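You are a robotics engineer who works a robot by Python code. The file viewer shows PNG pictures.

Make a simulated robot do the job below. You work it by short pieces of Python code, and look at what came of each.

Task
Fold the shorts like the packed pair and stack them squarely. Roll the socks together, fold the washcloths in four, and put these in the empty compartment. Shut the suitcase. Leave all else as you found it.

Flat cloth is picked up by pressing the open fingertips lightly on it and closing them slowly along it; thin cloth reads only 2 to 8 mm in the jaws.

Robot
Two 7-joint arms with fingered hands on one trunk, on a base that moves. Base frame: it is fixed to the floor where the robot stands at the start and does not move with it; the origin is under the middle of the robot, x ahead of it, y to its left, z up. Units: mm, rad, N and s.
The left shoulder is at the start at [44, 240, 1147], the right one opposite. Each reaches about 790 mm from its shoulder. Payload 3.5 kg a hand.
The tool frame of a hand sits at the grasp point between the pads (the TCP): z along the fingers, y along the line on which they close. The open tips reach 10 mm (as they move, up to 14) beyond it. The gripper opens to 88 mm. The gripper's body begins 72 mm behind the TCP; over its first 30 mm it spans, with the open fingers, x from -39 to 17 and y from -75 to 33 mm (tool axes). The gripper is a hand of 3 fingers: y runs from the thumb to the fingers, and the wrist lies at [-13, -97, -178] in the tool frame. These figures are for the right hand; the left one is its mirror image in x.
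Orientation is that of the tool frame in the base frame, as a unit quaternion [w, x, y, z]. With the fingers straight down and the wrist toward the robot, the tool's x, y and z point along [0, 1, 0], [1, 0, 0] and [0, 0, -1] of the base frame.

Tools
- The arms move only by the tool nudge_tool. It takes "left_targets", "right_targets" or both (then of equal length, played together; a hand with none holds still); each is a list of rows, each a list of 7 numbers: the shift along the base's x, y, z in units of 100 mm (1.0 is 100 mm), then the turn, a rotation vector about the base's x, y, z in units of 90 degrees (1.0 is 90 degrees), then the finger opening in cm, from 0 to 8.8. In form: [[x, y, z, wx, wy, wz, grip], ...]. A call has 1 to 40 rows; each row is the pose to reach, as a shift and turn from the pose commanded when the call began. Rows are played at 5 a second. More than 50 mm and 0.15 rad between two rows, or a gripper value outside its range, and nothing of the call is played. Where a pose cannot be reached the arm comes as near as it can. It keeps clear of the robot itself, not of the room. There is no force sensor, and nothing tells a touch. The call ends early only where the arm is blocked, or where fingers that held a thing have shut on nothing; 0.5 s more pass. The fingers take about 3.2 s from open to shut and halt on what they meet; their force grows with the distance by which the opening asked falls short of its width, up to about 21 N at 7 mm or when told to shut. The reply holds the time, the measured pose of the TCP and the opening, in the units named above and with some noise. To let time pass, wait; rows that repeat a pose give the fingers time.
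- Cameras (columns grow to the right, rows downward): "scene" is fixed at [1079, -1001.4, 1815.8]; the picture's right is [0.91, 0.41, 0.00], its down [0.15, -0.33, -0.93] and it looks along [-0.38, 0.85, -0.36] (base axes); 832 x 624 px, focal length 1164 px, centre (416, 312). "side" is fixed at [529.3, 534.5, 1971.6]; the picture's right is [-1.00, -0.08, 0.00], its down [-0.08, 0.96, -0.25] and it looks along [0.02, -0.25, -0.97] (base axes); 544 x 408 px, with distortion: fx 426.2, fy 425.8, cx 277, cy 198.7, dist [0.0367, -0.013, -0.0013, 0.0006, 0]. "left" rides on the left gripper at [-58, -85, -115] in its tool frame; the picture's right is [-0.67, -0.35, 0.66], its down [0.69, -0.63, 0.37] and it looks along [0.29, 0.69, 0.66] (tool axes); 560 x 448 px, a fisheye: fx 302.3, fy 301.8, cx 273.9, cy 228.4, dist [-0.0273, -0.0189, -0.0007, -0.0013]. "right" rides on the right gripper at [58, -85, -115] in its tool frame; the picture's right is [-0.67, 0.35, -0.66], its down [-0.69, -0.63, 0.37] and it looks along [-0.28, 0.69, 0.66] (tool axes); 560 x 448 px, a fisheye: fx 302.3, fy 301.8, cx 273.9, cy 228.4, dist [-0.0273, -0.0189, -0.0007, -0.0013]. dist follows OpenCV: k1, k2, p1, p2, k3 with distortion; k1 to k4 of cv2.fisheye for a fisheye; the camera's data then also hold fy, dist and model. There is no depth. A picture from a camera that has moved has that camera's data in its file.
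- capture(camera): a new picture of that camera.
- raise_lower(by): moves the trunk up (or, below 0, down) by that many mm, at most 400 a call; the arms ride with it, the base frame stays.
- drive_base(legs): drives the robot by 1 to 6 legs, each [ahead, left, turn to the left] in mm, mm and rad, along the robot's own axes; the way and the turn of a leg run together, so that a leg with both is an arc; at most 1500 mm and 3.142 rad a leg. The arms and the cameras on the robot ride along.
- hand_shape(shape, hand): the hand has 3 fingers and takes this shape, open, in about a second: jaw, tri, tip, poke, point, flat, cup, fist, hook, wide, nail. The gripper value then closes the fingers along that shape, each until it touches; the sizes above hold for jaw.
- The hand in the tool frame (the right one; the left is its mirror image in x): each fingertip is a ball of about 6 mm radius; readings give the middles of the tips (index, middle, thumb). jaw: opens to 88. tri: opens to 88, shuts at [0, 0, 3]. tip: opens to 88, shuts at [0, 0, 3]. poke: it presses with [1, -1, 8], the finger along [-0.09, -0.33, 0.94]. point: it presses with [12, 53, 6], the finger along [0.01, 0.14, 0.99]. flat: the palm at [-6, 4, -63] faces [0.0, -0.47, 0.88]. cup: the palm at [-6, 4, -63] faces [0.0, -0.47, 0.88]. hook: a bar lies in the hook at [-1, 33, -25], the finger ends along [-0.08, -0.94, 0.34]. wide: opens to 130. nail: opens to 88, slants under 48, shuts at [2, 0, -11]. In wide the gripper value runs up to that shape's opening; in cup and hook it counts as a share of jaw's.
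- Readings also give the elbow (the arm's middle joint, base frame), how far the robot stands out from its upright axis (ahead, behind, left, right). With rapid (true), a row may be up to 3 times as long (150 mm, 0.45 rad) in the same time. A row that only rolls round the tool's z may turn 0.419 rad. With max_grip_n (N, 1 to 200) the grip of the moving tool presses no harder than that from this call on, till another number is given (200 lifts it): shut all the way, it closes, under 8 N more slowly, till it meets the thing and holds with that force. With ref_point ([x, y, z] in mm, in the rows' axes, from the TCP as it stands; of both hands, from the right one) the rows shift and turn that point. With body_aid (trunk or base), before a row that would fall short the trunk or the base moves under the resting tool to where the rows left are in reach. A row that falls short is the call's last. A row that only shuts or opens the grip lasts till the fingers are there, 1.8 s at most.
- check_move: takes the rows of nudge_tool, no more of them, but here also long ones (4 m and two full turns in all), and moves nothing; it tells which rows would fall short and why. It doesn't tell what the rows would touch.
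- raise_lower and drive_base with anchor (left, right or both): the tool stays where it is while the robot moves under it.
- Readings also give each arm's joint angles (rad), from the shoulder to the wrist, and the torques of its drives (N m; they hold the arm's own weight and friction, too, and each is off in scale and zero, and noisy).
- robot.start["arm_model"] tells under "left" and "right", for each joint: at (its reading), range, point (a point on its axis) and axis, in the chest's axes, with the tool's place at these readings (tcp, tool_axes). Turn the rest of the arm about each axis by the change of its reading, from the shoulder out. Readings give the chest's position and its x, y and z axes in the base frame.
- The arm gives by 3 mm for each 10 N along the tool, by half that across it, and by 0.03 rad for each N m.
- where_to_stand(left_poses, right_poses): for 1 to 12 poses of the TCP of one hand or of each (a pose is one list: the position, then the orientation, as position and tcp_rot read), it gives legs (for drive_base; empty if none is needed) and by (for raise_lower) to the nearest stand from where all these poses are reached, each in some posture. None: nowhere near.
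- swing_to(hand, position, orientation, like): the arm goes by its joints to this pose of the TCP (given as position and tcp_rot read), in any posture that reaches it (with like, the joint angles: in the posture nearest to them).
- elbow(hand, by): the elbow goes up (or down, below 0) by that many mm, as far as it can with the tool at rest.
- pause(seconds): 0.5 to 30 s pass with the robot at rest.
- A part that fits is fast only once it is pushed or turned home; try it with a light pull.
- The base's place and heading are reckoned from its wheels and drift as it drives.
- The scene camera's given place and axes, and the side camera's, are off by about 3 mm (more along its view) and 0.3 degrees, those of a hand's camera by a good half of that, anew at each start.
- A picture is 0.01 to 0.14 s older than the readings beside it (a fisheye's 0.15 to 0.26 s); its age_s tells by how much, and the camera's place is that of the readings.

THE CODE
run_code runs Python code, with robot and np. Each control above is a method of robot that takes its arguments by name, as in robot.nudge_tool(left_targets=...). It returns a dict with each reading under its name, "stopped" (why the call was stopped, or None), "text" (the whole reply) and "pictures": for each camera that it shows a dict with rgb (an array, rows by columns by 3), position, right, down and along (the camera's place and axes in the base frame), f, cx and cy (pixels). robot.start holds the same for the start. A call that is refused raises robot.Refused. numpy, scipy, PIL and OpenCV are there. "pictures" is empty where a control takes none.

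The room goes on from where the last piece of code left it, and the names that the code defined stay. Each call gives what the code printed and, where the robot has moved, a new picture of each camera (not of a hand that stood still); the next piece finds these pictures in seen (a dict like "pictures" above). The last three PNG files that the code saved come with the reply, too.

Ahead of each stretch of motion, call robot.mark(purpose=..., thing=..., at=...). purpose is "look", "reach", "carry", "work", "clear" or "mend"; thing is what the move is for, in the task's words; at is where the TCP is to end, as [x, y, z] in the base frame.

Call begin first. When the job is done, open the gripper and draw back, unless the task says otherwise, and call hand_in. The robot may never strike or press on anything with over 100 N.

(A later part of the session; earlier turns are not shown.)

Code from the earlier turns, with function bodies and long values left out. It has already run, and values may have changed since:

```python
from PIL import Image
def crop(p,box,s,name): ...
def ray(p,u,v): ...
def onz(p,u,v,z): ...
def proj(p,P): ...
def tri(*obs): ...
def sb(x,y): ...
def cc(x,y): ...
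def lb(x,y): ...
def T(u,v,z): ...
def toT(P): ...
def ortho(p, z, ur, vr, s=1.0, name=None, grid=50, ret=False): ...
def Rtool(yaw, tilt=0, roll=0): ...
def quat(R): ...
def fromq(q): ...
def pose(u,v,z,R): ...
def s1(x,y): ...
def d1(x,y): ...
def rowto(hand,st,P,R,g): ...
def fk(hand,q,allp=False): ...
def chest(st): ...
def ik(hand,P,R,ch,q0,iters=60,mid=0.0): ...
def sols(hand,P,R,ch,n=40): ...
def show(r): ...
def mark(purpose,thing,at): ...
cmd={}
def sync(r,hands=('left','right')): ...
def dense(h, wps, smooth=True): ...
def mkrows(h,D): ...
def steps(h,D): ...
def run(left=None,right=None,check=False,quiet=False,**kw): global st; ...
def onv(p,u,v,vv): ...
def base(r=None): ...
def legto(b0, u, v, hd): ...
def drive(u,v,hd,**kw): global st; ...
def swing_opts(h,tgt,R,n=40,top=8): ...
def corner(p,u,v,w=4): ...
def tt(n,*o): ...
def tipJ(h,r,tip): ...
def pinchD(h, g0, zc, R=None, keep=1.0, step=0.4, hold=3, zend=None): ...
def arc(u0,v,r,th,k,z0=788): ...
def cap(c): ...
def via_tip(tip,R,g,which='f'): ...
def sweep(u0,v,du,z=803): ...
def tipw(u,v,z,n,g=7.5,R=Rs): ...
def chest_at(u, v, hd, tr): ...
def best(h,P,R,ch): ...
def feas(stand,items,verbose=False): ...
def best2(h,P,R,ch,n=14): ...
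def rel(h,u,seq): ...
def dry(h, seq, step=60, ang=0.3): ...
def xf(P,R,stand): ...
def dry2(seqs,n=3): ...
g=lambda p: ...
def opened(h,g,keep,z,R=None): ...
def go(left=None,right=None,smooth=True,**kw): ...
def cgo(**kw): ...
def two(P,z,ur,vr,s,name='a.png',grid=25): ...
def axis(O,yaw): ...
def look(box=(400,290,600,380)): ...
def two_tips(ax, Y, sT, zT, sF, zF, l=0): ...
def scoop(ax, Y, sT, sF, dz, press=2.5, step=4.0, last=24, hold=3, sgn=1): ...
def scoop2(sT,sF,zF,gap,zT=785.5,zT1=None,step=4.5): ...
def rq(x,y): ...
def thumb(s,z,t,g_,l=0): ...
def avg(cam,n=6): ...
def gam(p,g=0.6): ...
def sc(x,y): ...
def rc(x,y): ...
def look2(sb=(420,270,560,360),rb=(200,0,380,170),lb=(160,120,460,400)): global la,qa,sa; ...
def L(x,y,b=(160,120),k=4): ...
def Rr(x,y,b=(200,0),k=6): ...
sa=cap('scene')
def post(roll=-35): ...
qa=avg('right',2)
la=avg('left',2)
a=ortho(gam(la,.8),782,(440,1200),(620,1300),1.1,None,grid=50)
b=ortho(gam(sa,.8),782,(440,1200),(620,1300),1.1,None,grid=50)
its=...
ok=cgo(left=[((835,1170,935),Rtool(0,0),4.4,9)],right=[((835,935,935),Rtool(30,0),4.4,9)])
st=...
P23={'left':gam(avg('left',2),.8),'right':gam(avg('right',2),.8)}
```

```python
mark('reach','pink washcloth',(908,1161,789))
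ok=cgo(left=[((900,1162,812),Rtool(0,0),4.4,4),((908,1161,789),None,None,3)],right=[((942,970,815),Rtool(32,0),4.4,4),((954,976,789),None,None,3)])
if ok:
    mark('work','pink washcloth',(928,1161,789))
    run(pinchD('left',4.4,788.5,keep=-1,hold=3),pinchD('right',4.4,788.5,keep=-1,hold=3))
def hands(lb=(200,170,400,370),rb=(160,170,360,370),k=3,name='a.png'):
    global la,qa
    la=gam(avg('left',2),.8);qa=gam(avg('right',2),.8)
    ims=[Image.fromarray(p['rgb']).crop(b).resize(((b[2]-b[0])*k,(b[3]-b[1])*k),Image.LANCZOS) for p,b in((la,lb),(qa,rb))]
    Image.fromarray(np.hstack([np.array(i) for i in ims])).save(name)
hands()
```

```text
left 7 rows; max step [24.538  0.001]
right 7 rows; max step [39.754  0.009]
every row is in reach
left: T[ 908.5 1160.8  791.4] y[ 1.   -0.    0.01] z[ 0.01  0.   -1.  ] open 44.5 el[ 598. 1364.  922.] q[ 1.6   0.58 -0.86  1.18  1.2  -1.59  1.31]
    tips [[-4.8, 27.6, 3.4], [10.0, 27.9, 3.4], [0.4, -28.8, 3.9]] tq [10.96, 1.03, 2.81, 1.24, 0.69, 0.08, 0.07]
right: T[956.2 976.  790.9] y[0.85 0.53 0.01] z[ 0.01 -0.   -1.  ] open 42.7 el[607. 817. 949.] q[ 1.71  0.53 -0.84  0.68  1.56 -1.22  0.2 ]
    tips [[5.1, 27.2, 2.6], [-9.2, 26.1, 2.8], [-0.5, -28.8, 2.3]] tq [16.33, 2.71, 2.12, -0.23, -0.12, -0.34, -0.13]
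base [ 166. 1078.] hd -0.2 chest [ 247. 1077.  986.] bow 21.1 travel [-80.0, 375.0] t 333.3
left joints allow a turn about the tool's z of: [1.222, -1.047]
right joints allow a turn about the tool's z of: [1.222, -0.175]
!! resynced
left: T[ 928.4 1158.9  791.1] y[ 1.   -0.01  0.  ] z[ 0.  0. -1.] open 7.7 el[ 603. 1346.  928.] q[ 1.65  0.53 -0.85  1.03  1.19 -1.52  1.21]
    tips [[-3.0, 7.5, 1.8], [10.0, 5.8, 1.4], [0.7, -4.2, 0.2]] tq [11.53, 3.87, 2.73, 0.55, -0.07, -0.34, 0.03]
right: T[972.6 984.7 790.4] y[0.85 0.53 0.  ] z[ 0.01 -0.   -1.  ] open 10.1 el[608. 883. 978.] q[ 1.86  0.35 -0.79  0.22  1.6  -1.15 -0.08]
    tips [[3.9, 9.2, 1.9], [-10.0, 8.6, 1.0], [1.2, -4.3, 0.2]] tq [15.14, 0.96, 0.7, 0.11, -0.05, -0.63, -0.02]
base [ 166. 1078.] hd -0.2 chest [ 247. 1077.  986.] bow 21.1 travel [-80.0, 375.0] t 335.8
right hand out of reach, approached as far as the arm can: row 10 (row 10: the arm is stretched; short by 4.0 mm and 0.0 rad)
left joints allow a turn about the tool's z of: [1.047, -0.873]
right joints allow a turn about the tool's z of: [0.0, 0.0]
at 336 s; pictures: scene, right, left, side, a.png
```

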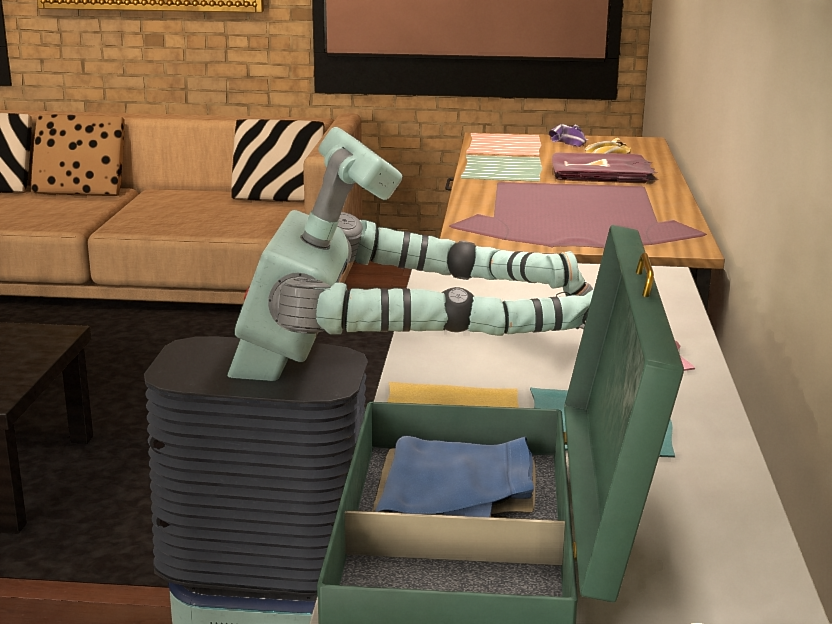

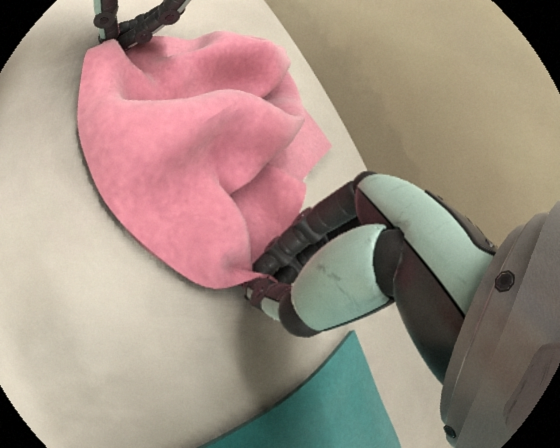

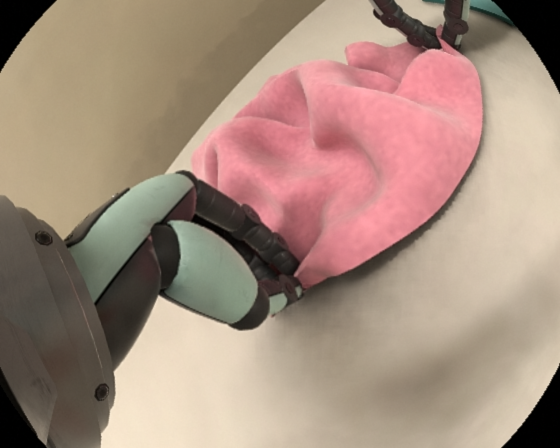

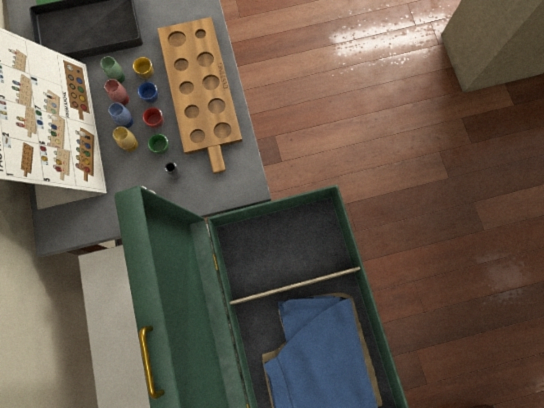

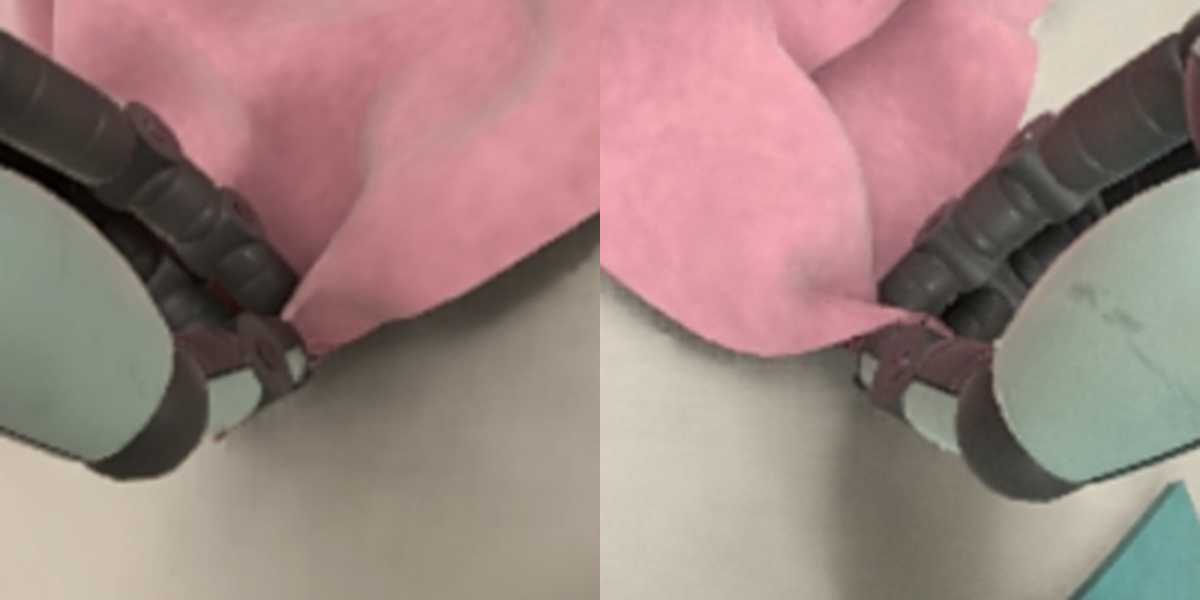

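```python
mark('work','pink washcloth',(830,1190,1045))
pl=cmd['left'][0];pr=cmd['right'][0]
ok=cgo(left=[(pl+[-1,0,-1],None,0,2),(pl+[-6,2,25],None,0,3),((880,1178,930),Rtool(0,-5),0,5),((830,1190,1045),Rtool(0,-5),0,5)],
       right=[(pr+[-3,-1,-1],None,0,2),(pr+[-14,-5,25],Rtool(28,0),0,3),((890,966,930),Rtool(12,-5),0,5),((830,962,1045),Rtool(2,-5),0,5)])
hands(lb=(160,100,560,448),rb=(0,100,400,448),k=2)
crop(cap('scene'),(470,200,660,400),5,'b.png')
```

```text
left 15 rows; max step [33.226  0.018]
right 15 rows; max step [34.288  0.058]
every row is in reach
left: T[ 831.3 1192.1 1040.2] y[ 1.    0.01 -0.09] z[-0.09 -0.01 -1.  ] open 4.1 el[ 591. 1386. 1066.] q[ 2.04  0.79 -0.78  1.27  1.96 -2.29  1.64]
    tips [[-3.6, 5.2, 1.7], [8.8, 5.2, 1.1], [-0.3, 1.7, -1.3]] tq [16.49, 2.78, 5.65, -0.26, -0.22, -0.13, 0.11]
right: T[ 826.5  962.8 1039.7] y[ 0.99  0.04 -0.09] z[-0.09 -0.   -1.  ] open 7.6 el[ 576.  753. 1096.] q[ 2.14  0.89 -1.02  1.3   2.04 -2.06  1.52]
    tips [[0.8, 8.1, 3.0], [-9.1, 8.1, 1.4], [0.1, -4.0, 0.1]] tq [20.39, 4.2, 6.13, -1.04, -0.15, -0.07, -0.01]
base [ 166. 1078.] hd -0.2 chest [ 250. 1077.  984.] bow 21.4 travel [-80.0, 375.0] t 339.2
left joints allow a turn about the tool's z of: [1.396, -1.222]
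right joints allow a turn about the tool's z of: [1.222, -1.396]
at 342 s; pictures: scene, right, left, side, a.png, b.png
```

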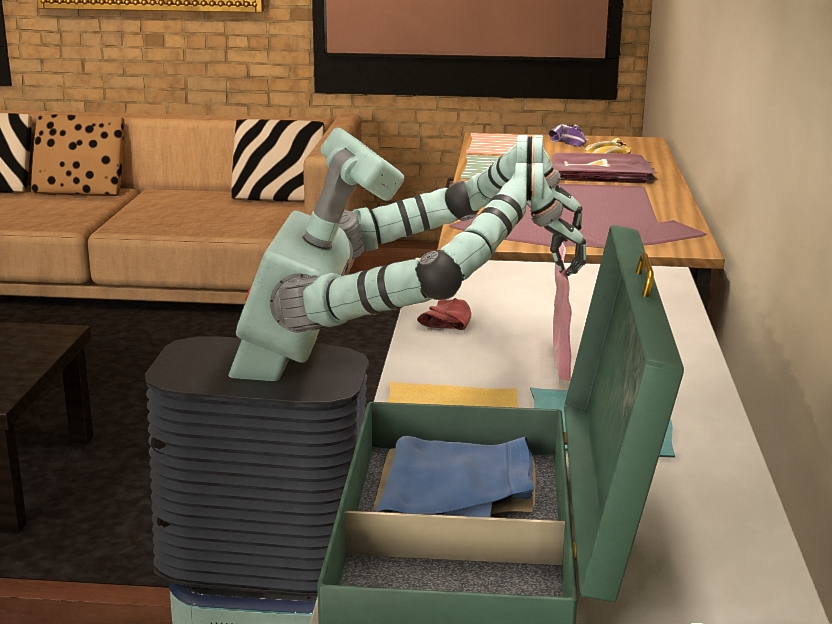

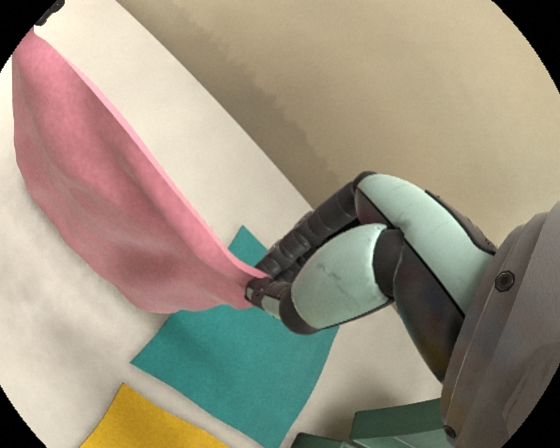

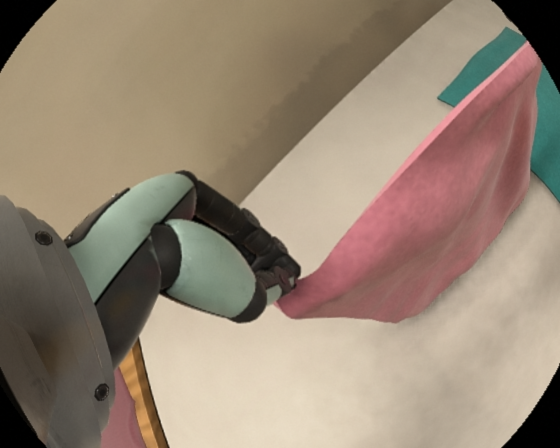

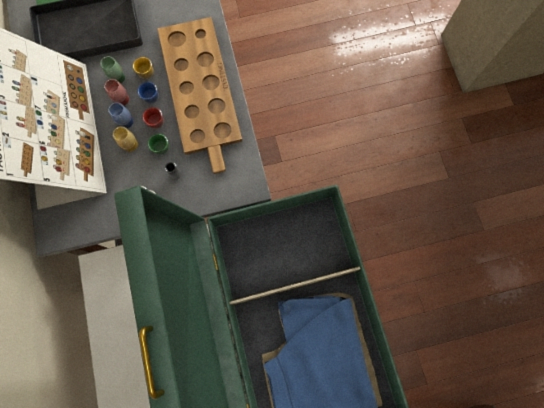

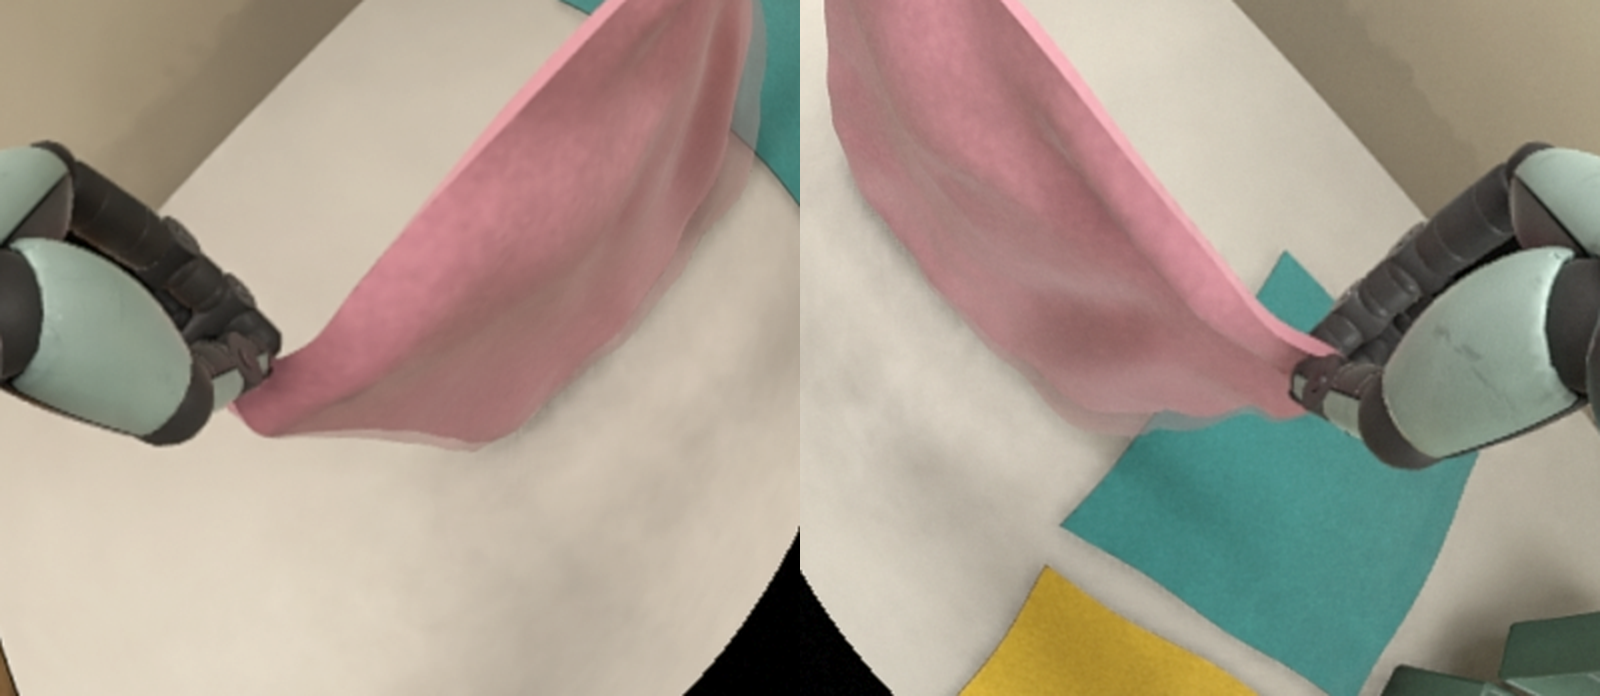

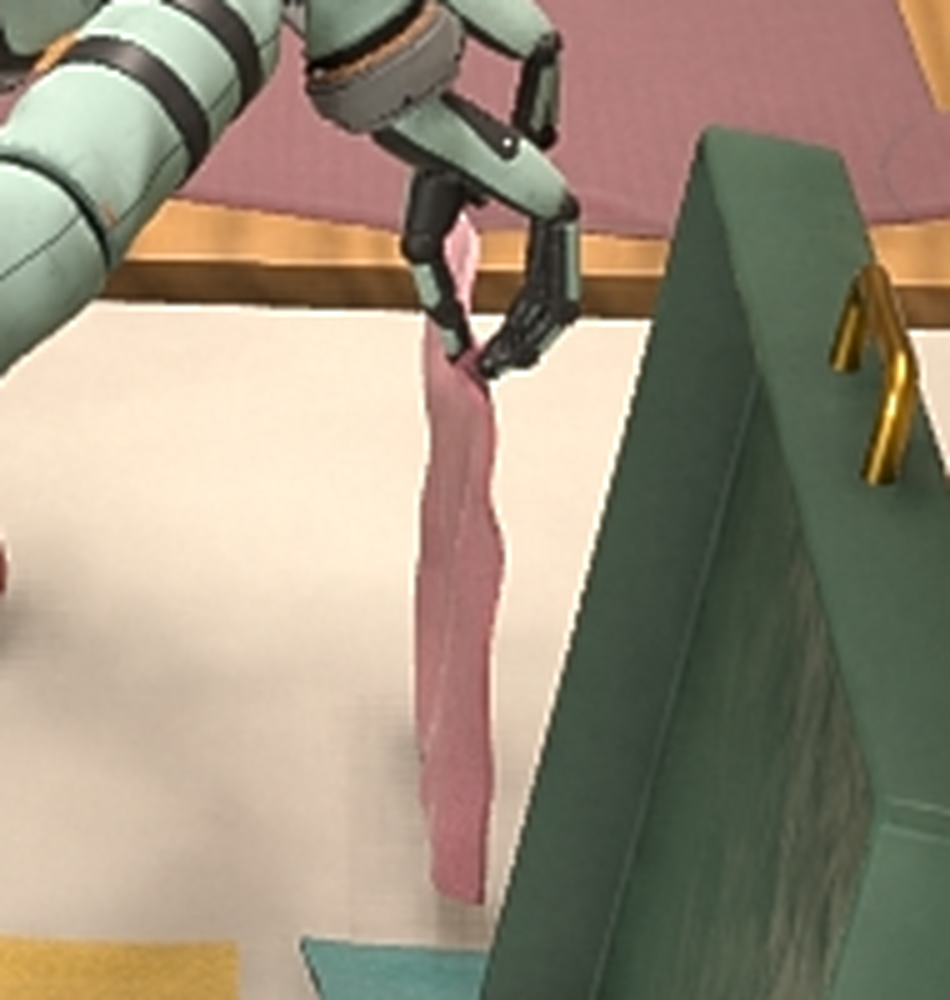

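```python
def both(path,vl,vr,g=0,yl=0,yr=0):
    return dict(left=[((u,vl,z),Rtool(yl,t),g,n) for u,z,t,n in path],right=[((u,vr,z),Rtool(yr,t),g,n) for u,z,t,n in path])
mark('work','pink washcloth',(725,1199,865))
cgo(**both([(782,1026,-8,3),(705,976,-16,3),(612,902,-28,4),(665,893,-32,3),(725,865,-38,3)],1199,972))
P24={'left':gam(avg('left',2),.8),'right':gam(avg('right',2),.8)}
two(P24,782,(580,860),(900,1270),1.7,'a.png')
crop(cap('scene'),(430,270,600,400),6,'b.png')
```

```text
left 16 rows; max step [38.023  0.052]
right 16 rows; max step [38.023  0.052]
every row is in reach
left: T[ 725.8 1200.9  860.4] y[ 0.79  0.01 -0.62] z[-0.62 -0.   -0.79] open 4.0 el[ 583. 1436.  999.] q[ 1.78  0.91 -1.01  1.54  2.42 -2.28  1.86]
    tips [[-3.6, 5.2, 1.7], [8.9, 4.5, 1.3], [1.3, 2.0, -1.6]] tq [14.81, 3.92, 7.23, -0.16, -0.1, 0.04, 0.12]
right: T[721.3 972.1 859.6] y[ 0.78  0.   -0.62] z[-0.62 -0.   -0.78] open 7.2 el[ 583.  727. 1035.] q[ 1.93  0.93 -1.25  1.54  2.42 -2.05  1.74]
    tips [[1.5, 6.8, 1.6], [-9.1, 8.1, 1.4], [0.1, -4.0, 0.1]] tq [18.96, 4.61, 7.49, -1.07, 0.0, 0.08, -0.02]
base [ 166. 1078.] hd -0.2 chest [ 250. 1077.  984.] bow 21.4 travel [-80.0, 375.0] t 345.7
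left joints allow a turn about the tool's z of: [1.396, -0.873]
right joints allow a turn about the tool's z of: [0.873, -1.396]
at 346 s; pictures: scene, right, left, side, a.png, b.png
```

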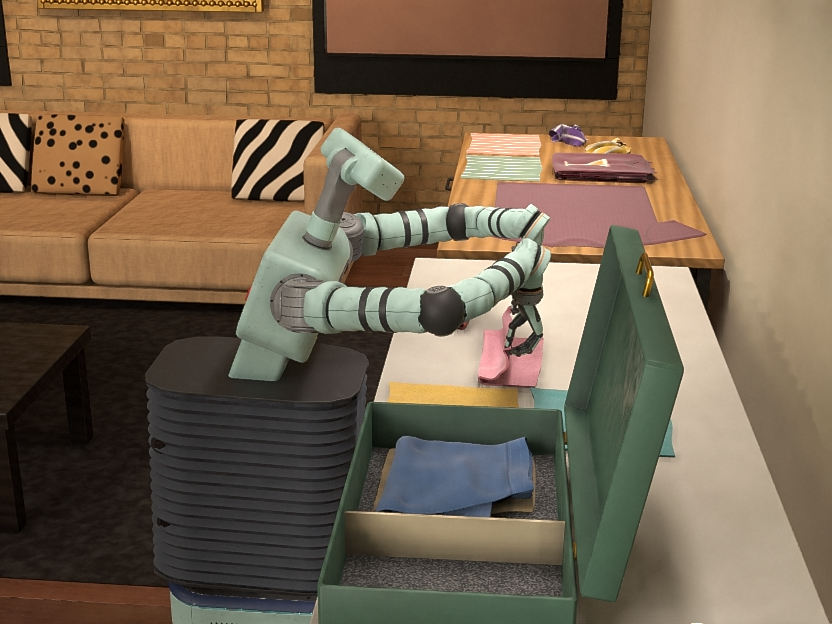

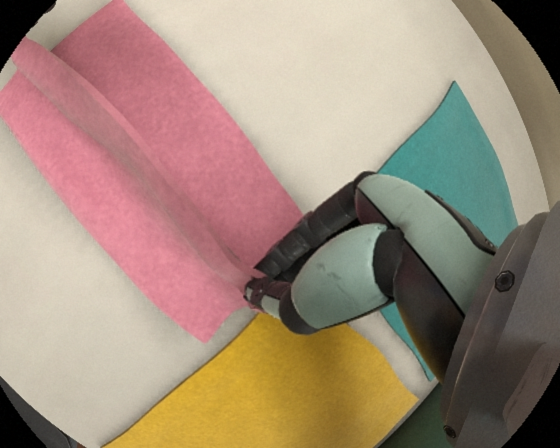

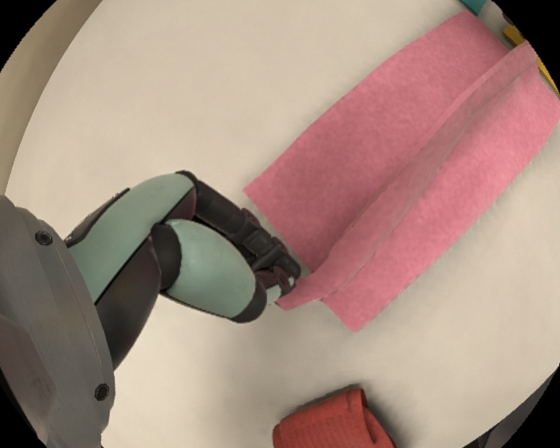

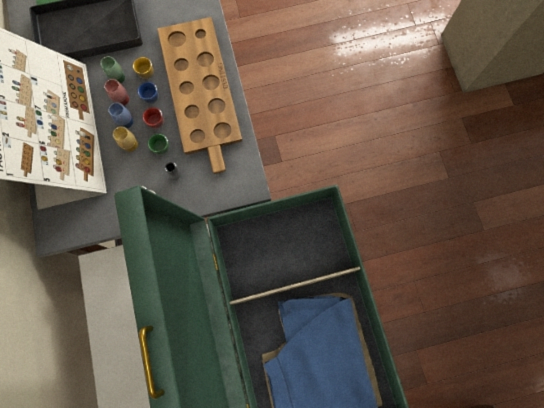

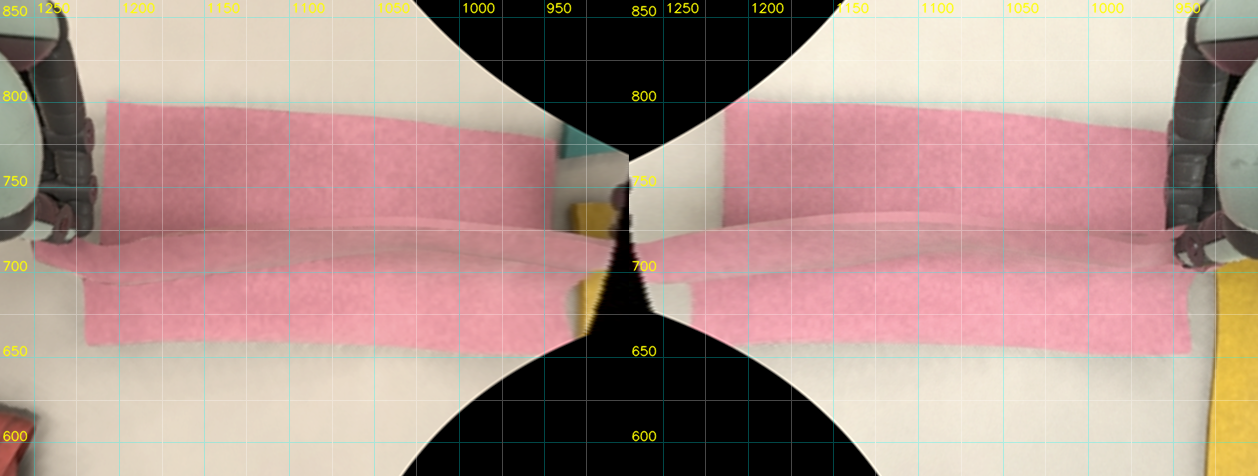

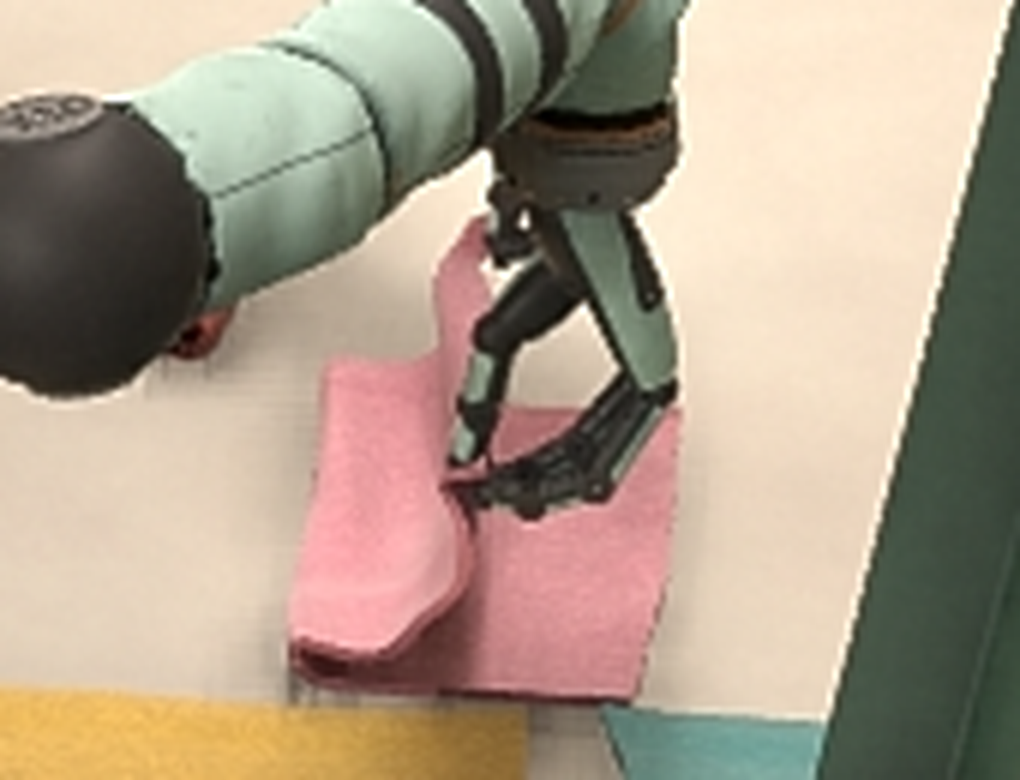

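```python
sync(st)
mark('work','pink washcloth',(790,1199,800))
cgo(left=[((768,1200,836),Rtool(-2,-43),0,3),((790,1198,800),Rtool(-4,-48),0,4)],right=[((755,970,836),Rtool(-2,-43),0,3),((773,969,800),Rtool(-4,-48),0,4)])
def top(z,ur,vr,s,name='a.png'):
    global P24
    P24={'left':gam(avg('left',2),.8),'right':gam(avg('right',2),.8)}
    two(P24,z,ur,vr,s,name)
top(785,(620,860),(900,1270),1.9)
crop(cap('scene'),(450,290,600,400),7,'b.png')
hands(name='c.png')
```

```text
left 7 rows; max step [20.982  0.032]
right 7 rows; max step [17.589  0.03 ]
every row is in reach
left: T[ 790.  1198.1  800.3] y[ 0.67 -0.04 -0.74] z[-0.74  0.06 -0.67] open 4.0 el[ 607. 1354.  966.] q[ 1.77  0.6  -1.01  0.9   2.33 -2.36  1.47]
    tips [[-3.6, 5.2, 1.7], [8.9, 4.5, 1.3], [1.3, 2.0, -1.6]] tq [17.72, 4.46, 5.18, 1.34, 0.04, -0.06, 0.04]
right: T[773.6 969.8 800.5] y[ 0.67 -0.05 -0.74] z[-0.74  0.05 -0.67] open 5.9 el[604. 780. 995.] q[ 1.86  0.71 -1.28  1.06  2.45 -2.1   1.54]
    tips [[1.7, 8.6, 3.1], [-10.0, 8.6, 2.7], [-0.7, -3.4, 0.5]] tq [22.05, 5.06, 6.09, -0.83, 0.05, 0.04, -0.04]
base [ 166. 1078.] hd -0.2 chest [ 251. 1077.  984.] bow 21.4 travel [-80.0, 375.0] t 348.6
left joints allow a turn about the tool's z of: [0.873, -0.873]
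right joints allow a turn about the tool's z of: [0.698, -1.396]
at 349 s; pictures: scene, right, left, side, a.png, b.png, c.png
```

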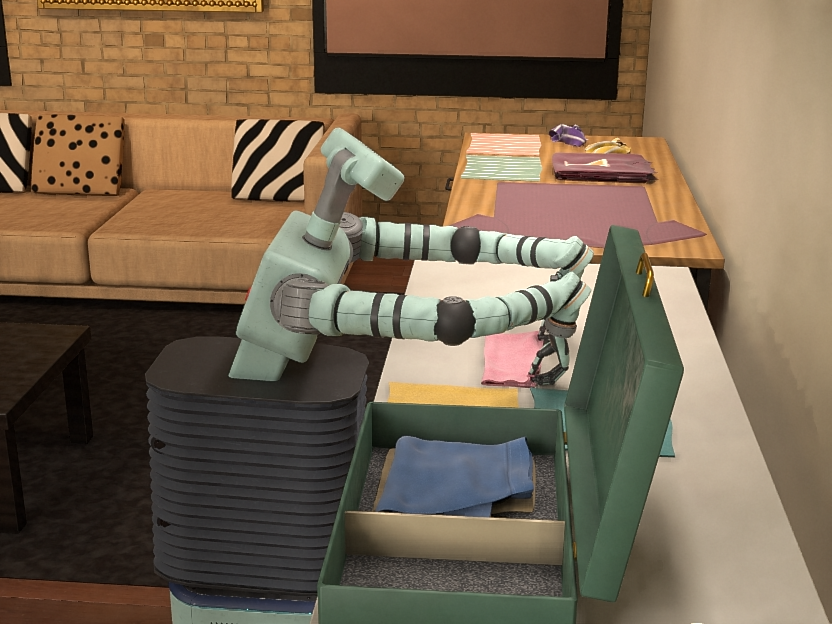

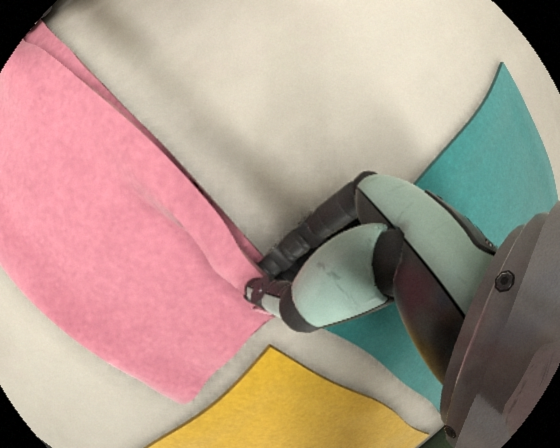

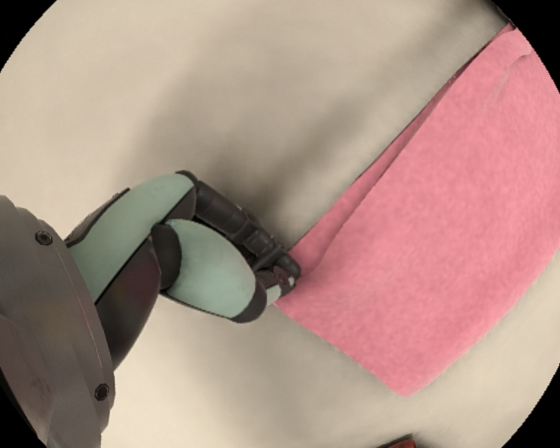

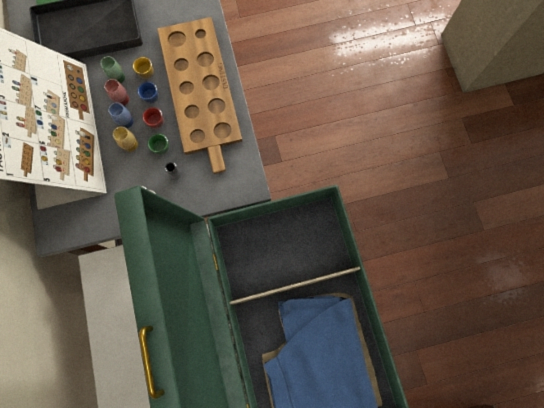

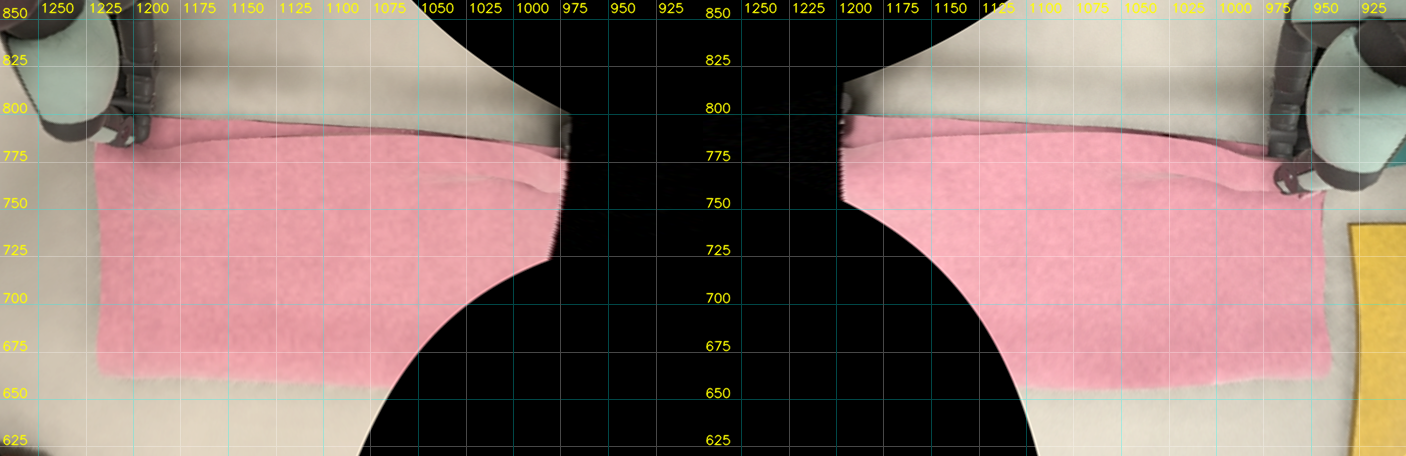

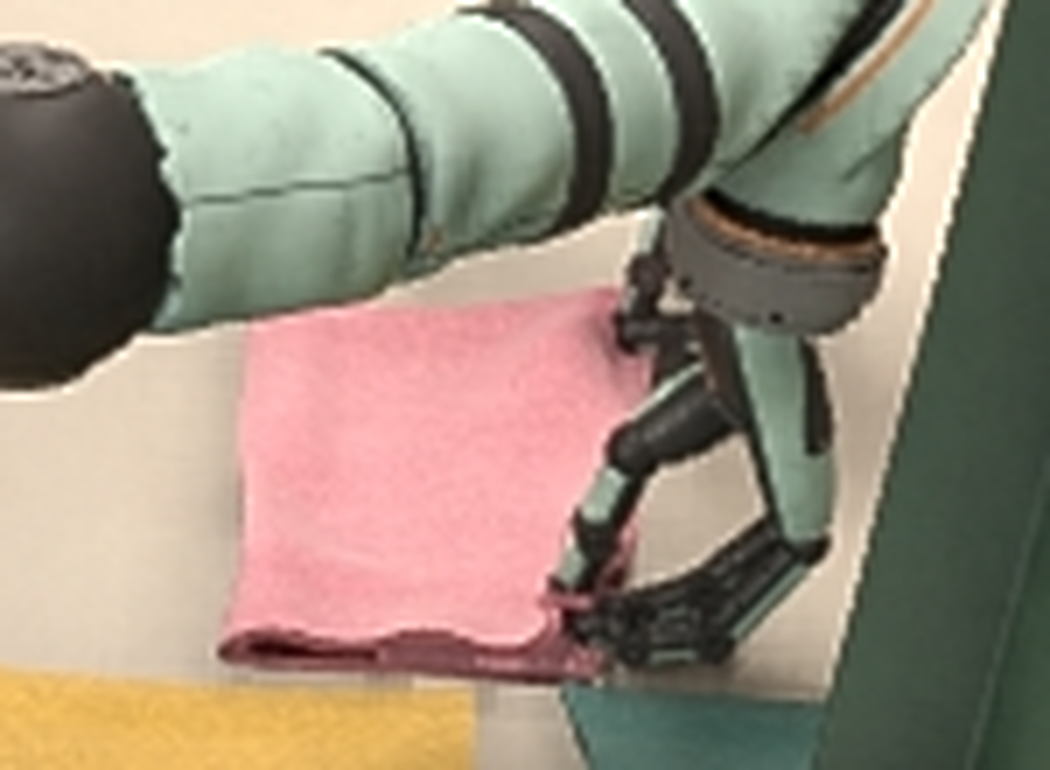

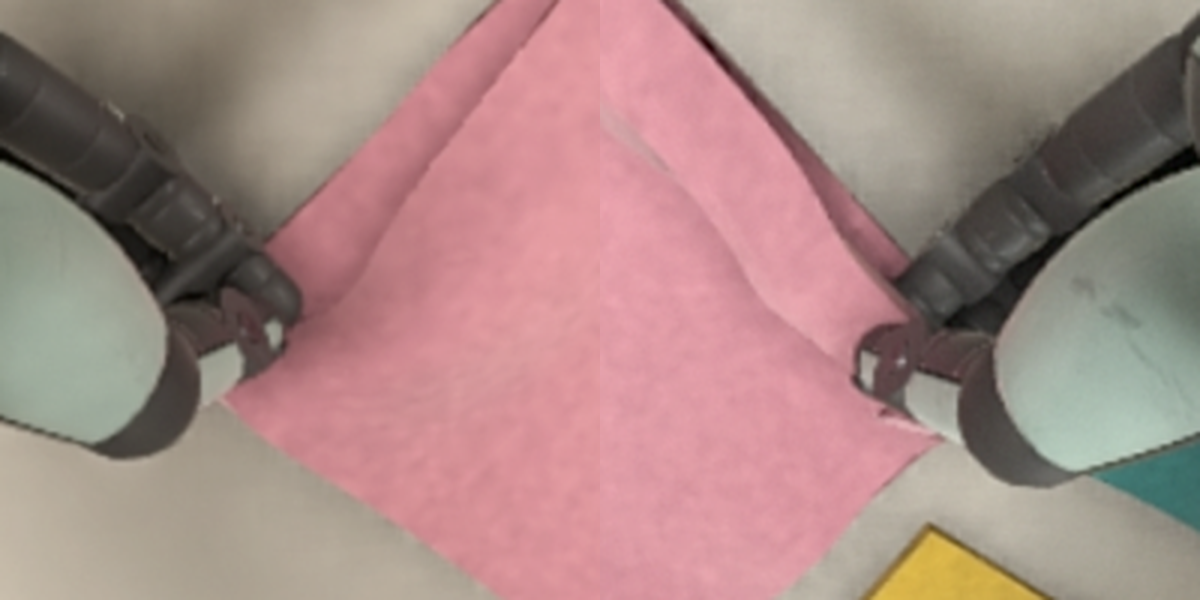

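```python
mark('work','pink washcloth',(803,1195,799))
go(left=[((803,1195,798),None,0,2)],right=[((778,968,798),None,0,2)],quiet=True)
mark('clear','pink washcloth',(790,1210,880))
cgo(left=[((812,1195,805),Rtool(-4,-44),1.8,4),((826,1197,826),Rtool(-6,-32),2.6,2),((790,1215,885),Rtool(-30,-10),4.0,5)],
    right=[((787,968,805),Rtool(-4,-44),1.8,4),((801,968,826),Rtool(0,-32),2.6,2),((740,985,885),Rtool(25,-10),4.0,5)])
top(785,(620,860),(900,1270),1.9)
crop(cap('scene'),(450,290,600,400),7,'b.png')
```

```text
left 11 rows; max step [18.92   0.113]
right 11 rows; max step [23.894  0.116]
every row is in reach
left: T[ 790.  1214.4  884.6] y[ 0.85 -0.49 -0.18] z[-0.15  0.09 -0.98] open 39.4 el[ 572. 1455.  952.] q[ 1.57  0.91 -0.64  1.65  1.89 -1.99  1.07]
    tips [[-5.1, 25.5, 2.3], [8.8, 26.3, 3.4], [0.9, -28.0, 1.8]] tq [14.75, 4.05, 6.63, 1.4, -0.17, 0.07, 0.14]
right: T[740.6 985.2 884.9] y[ 0.89  0.41 -0.18] z[-0.16 -0.08 -0.98] open 39.6 el[ 568.  692. 1014.] q[ 1.8   1.02 -1.    1.85  1.92 -1.77  1.35]
    tips [[5.0, 26.0, 3.2], [-9.6, 26.4, 3.0], [-1.0, -26.0, 1.8]] tq [18.15, 3.72, 7.42, -1.16, -0.07, 0.09, -0.01]
base [ 166. 1078.] hd -0.2 chest [ 251. 1077.  983.] bow 21.5 travel [-80.0, 375.0] t 353.3
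left joints allow a turn about the tool's z of: [1.396, -1.92]
right joints allow a turn about the tool's z of: [1.745, -1.571]
at 353 s; pictures: scene, right, left, side, a.png, b.png
```

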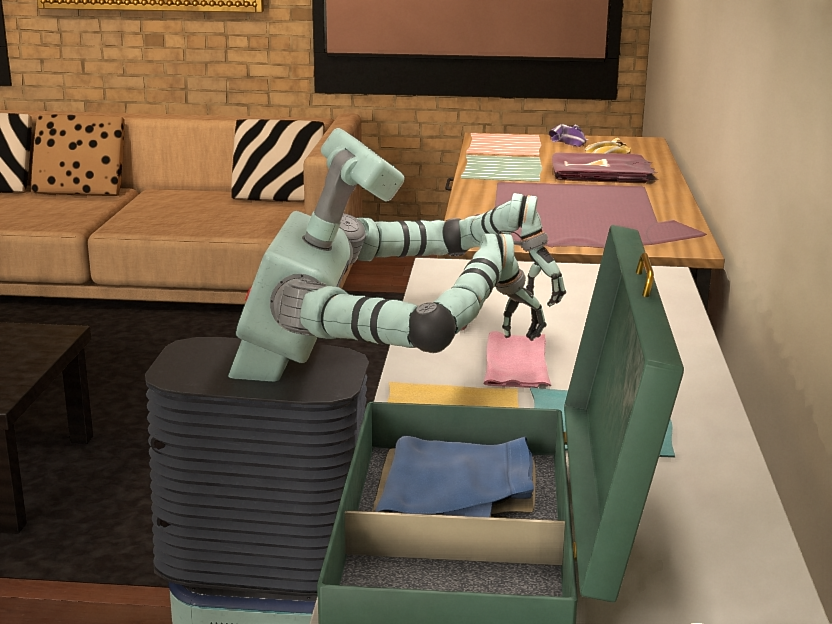

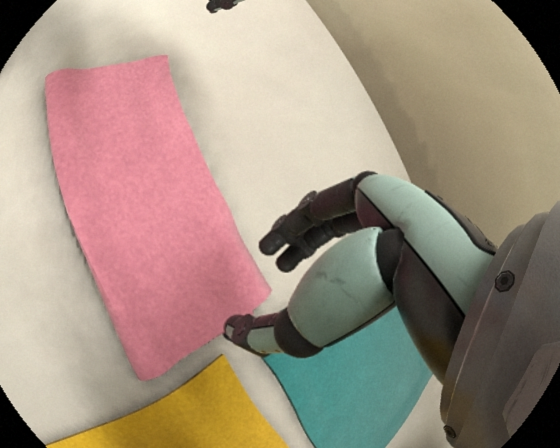

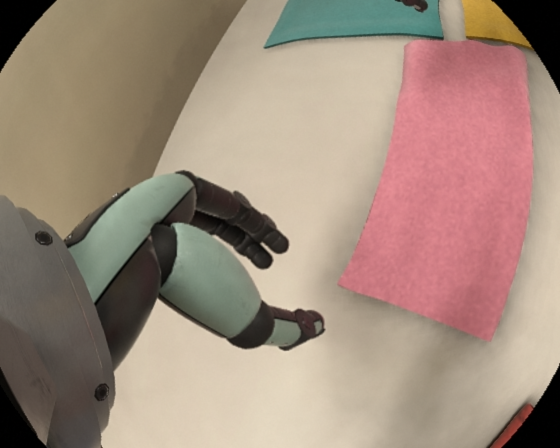

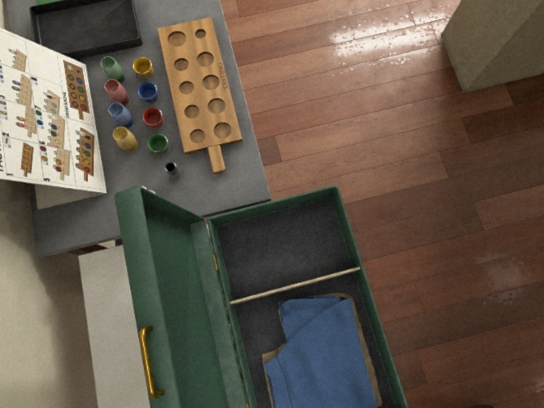

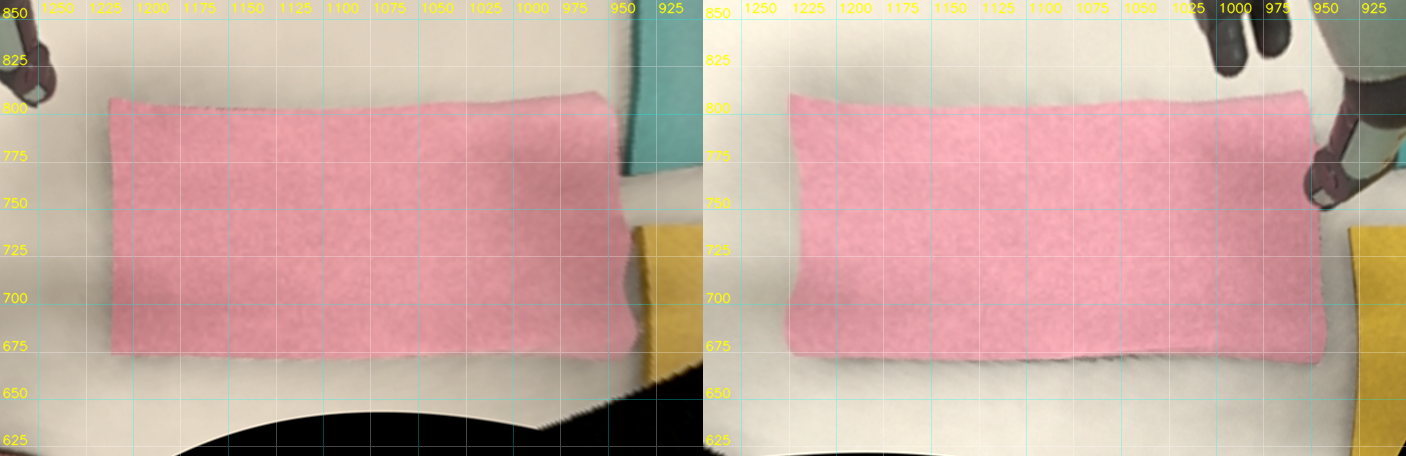

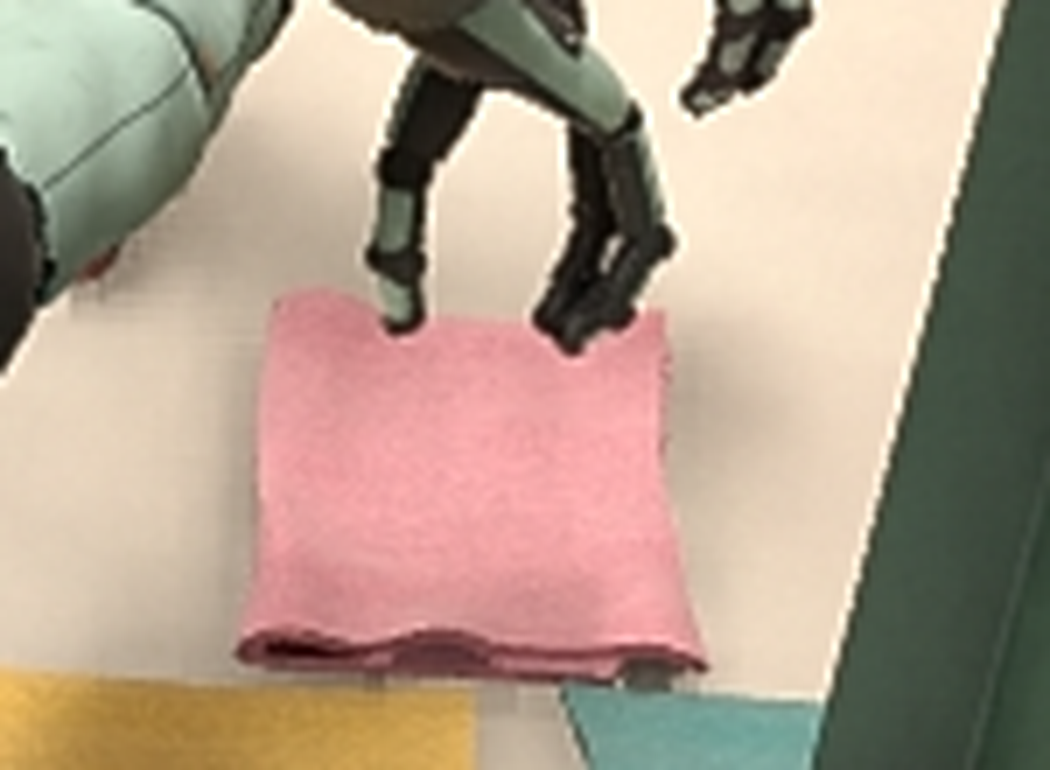

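```python
def f2(ul,ur,v0=1190,v1=960,tl=-40,tr=30):
    return [('left',(ul,v0,789),Rtool(-90,0)),('right',(ur,v0,789),Rtool(90,-8)),('left',(ul,(v0+v1)/2,900),Rtool(-90,-20)),('right',(ur,(v0+v1)/2,900),Rtool(90,15)),('left',(ul,v1,803),Rtool(-90,tl)),('right',(ur,v1,806),Rtool(90,tr))]
for sd in [(166,1078,0,80),(200,1020,0,80),(200,980,0,80),(200,1000,0,130),(200,1040,-5,80)]:
    print(sd,'L near',feas(sd,f2(692,785)),'R near',feas(sd,f2(785,692)))
for sd in [(200,1000,0,80),(200,1020,0,80)]:
  for ul,ur in ((785,692),(692,785)):
    F=f2(ul,ur)
    print(sd,ul,dry2({h:[(p,R,sd) for hh,p,R in F if hh==h] for h in('left','right')}))
```

```text
(166, 1078, 0, 80) L near [0.64, 0.69, 0.55, 0.77, 0.51, 0.25] R near [0.64, 0.87, 0.64, 0.7, -1.0, 0.32]
(200, 1020, 0, 80) L near [0.5, 0.6, 0.48, 0.79, 0.64, 0.3] R near [0.56, 0.76, 0.52, 0.63, 0.62, 0.52]
(200, 980, 0, 80) L near [0.52, 0.38, 0.43, 0.81, 0.62, 0.39] R near [0.56, 0.62, 0.48, 0.71, 0.66, 0.53]
(200, 1000, 0, 130) L near [0.67, -1.0, 0.64, 0.79, 0.74, 0.5] R near [0.78, 0.58, 0.66, 0.77, 0.54, 0.61]
(200, 1040, -5, 80) L near [0.42, 0.48, 0.48, 0.72, 0.63, 0.29] R near [0.56, 0.68, 0.51, 0.71, 0.68, 0.38]
(200, 1000, 0, 80) 785 every row is in reach
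(200, 1000, 0, 80) 692 every row is in reach
(200, 1020, 0, 80) 785 every row is in reach
(200, 1020, 0, 80) 692 every row is in reach
at 353 s; pictures: scene, side
```

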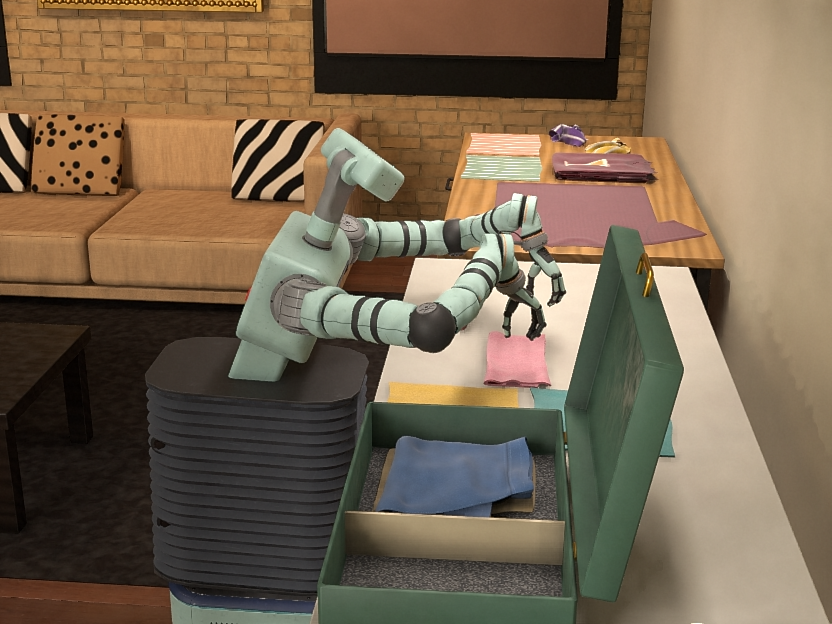

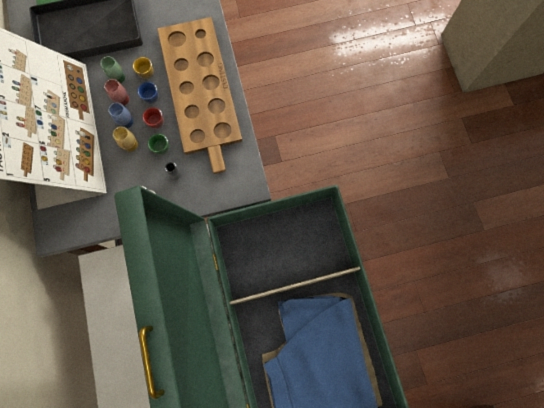

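```python
Rs=Rtool(35,-22)
mark('mend','pink washcloth',via_tip((686,968,789),Rs,4.0))
WR=[(via_tip((714,968,815),Rs,4.0),Rs,4.0,3),(via_tip((713,968,789),Rs,4.0),None,None,3),(via_tip((686,968,789),Rs,4.0),None,None,4),(via_tip((682,970,830),Rs,4.0),None,None,2),((745,1080,875),Rtool(70,-8),4.4,5)]
WL=[((760,1240,885),Rtool(-55,-5),4.4,6),((700,1225,865),Rtool(-88,0),4.4,6),(None,None,None,5)]
cgo(left=WL,right=WR)
top(786,(620,860),(900,1270),1.9)
crop(cap('scene'),(450,290,600,400),7,'b.png')
```

```text
left 17 rows; max step [14.798  0.097]
right 17 rows; max step [44.004  0.131]
every row is in reach
left: T[ 699.7 1225.3  865.2] y[ 0.04 -1.   -0.  ] z[ 0.  0. -1.] open 43.2 el[ 533. 1489.  887.] q[ 1.25  0.92 -0.32  1.83  2.34 -2.01  0.16]
    tips [[-4.9, 27.0, 3.3], [9.3, 27.5, 3.3], [0.5, -28.9, 2.0]] tq [12.04, 5.11, 5.98, 1.48, 0.15, 0.22, 0.03]
right: T[ 745.7 1081.   875.3] y[ 0.34  0.93 -0.14] z[-0.05 -0.14 -0.99] open 43.4 el[602. 772. 969.] q[ 1.74  0.7  -0.86  1.56  2.01 -1.73  0.5 ]
    tips [[4.7, 28.3, 2.7], [-9.0, 27.7, 2.8], [0.7, -27.5, 2.5]] tq [19.59, 3.81, 7.54, -0.23, 0.01, 0.32, -0.07]
base [ 166. 1078.] hd -0.2 chest [ 250. 1078.  984.] bow 21.4 travel [-80.0, 375.0] t 357.2
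left joints allow a turn about the tool's z of: [0.698, -2.269]
right joints allow a turn about the tool's z of: [2.443, -1.047]
at 357 s; pictures: scene, right, left, side, a.png, b.png
```

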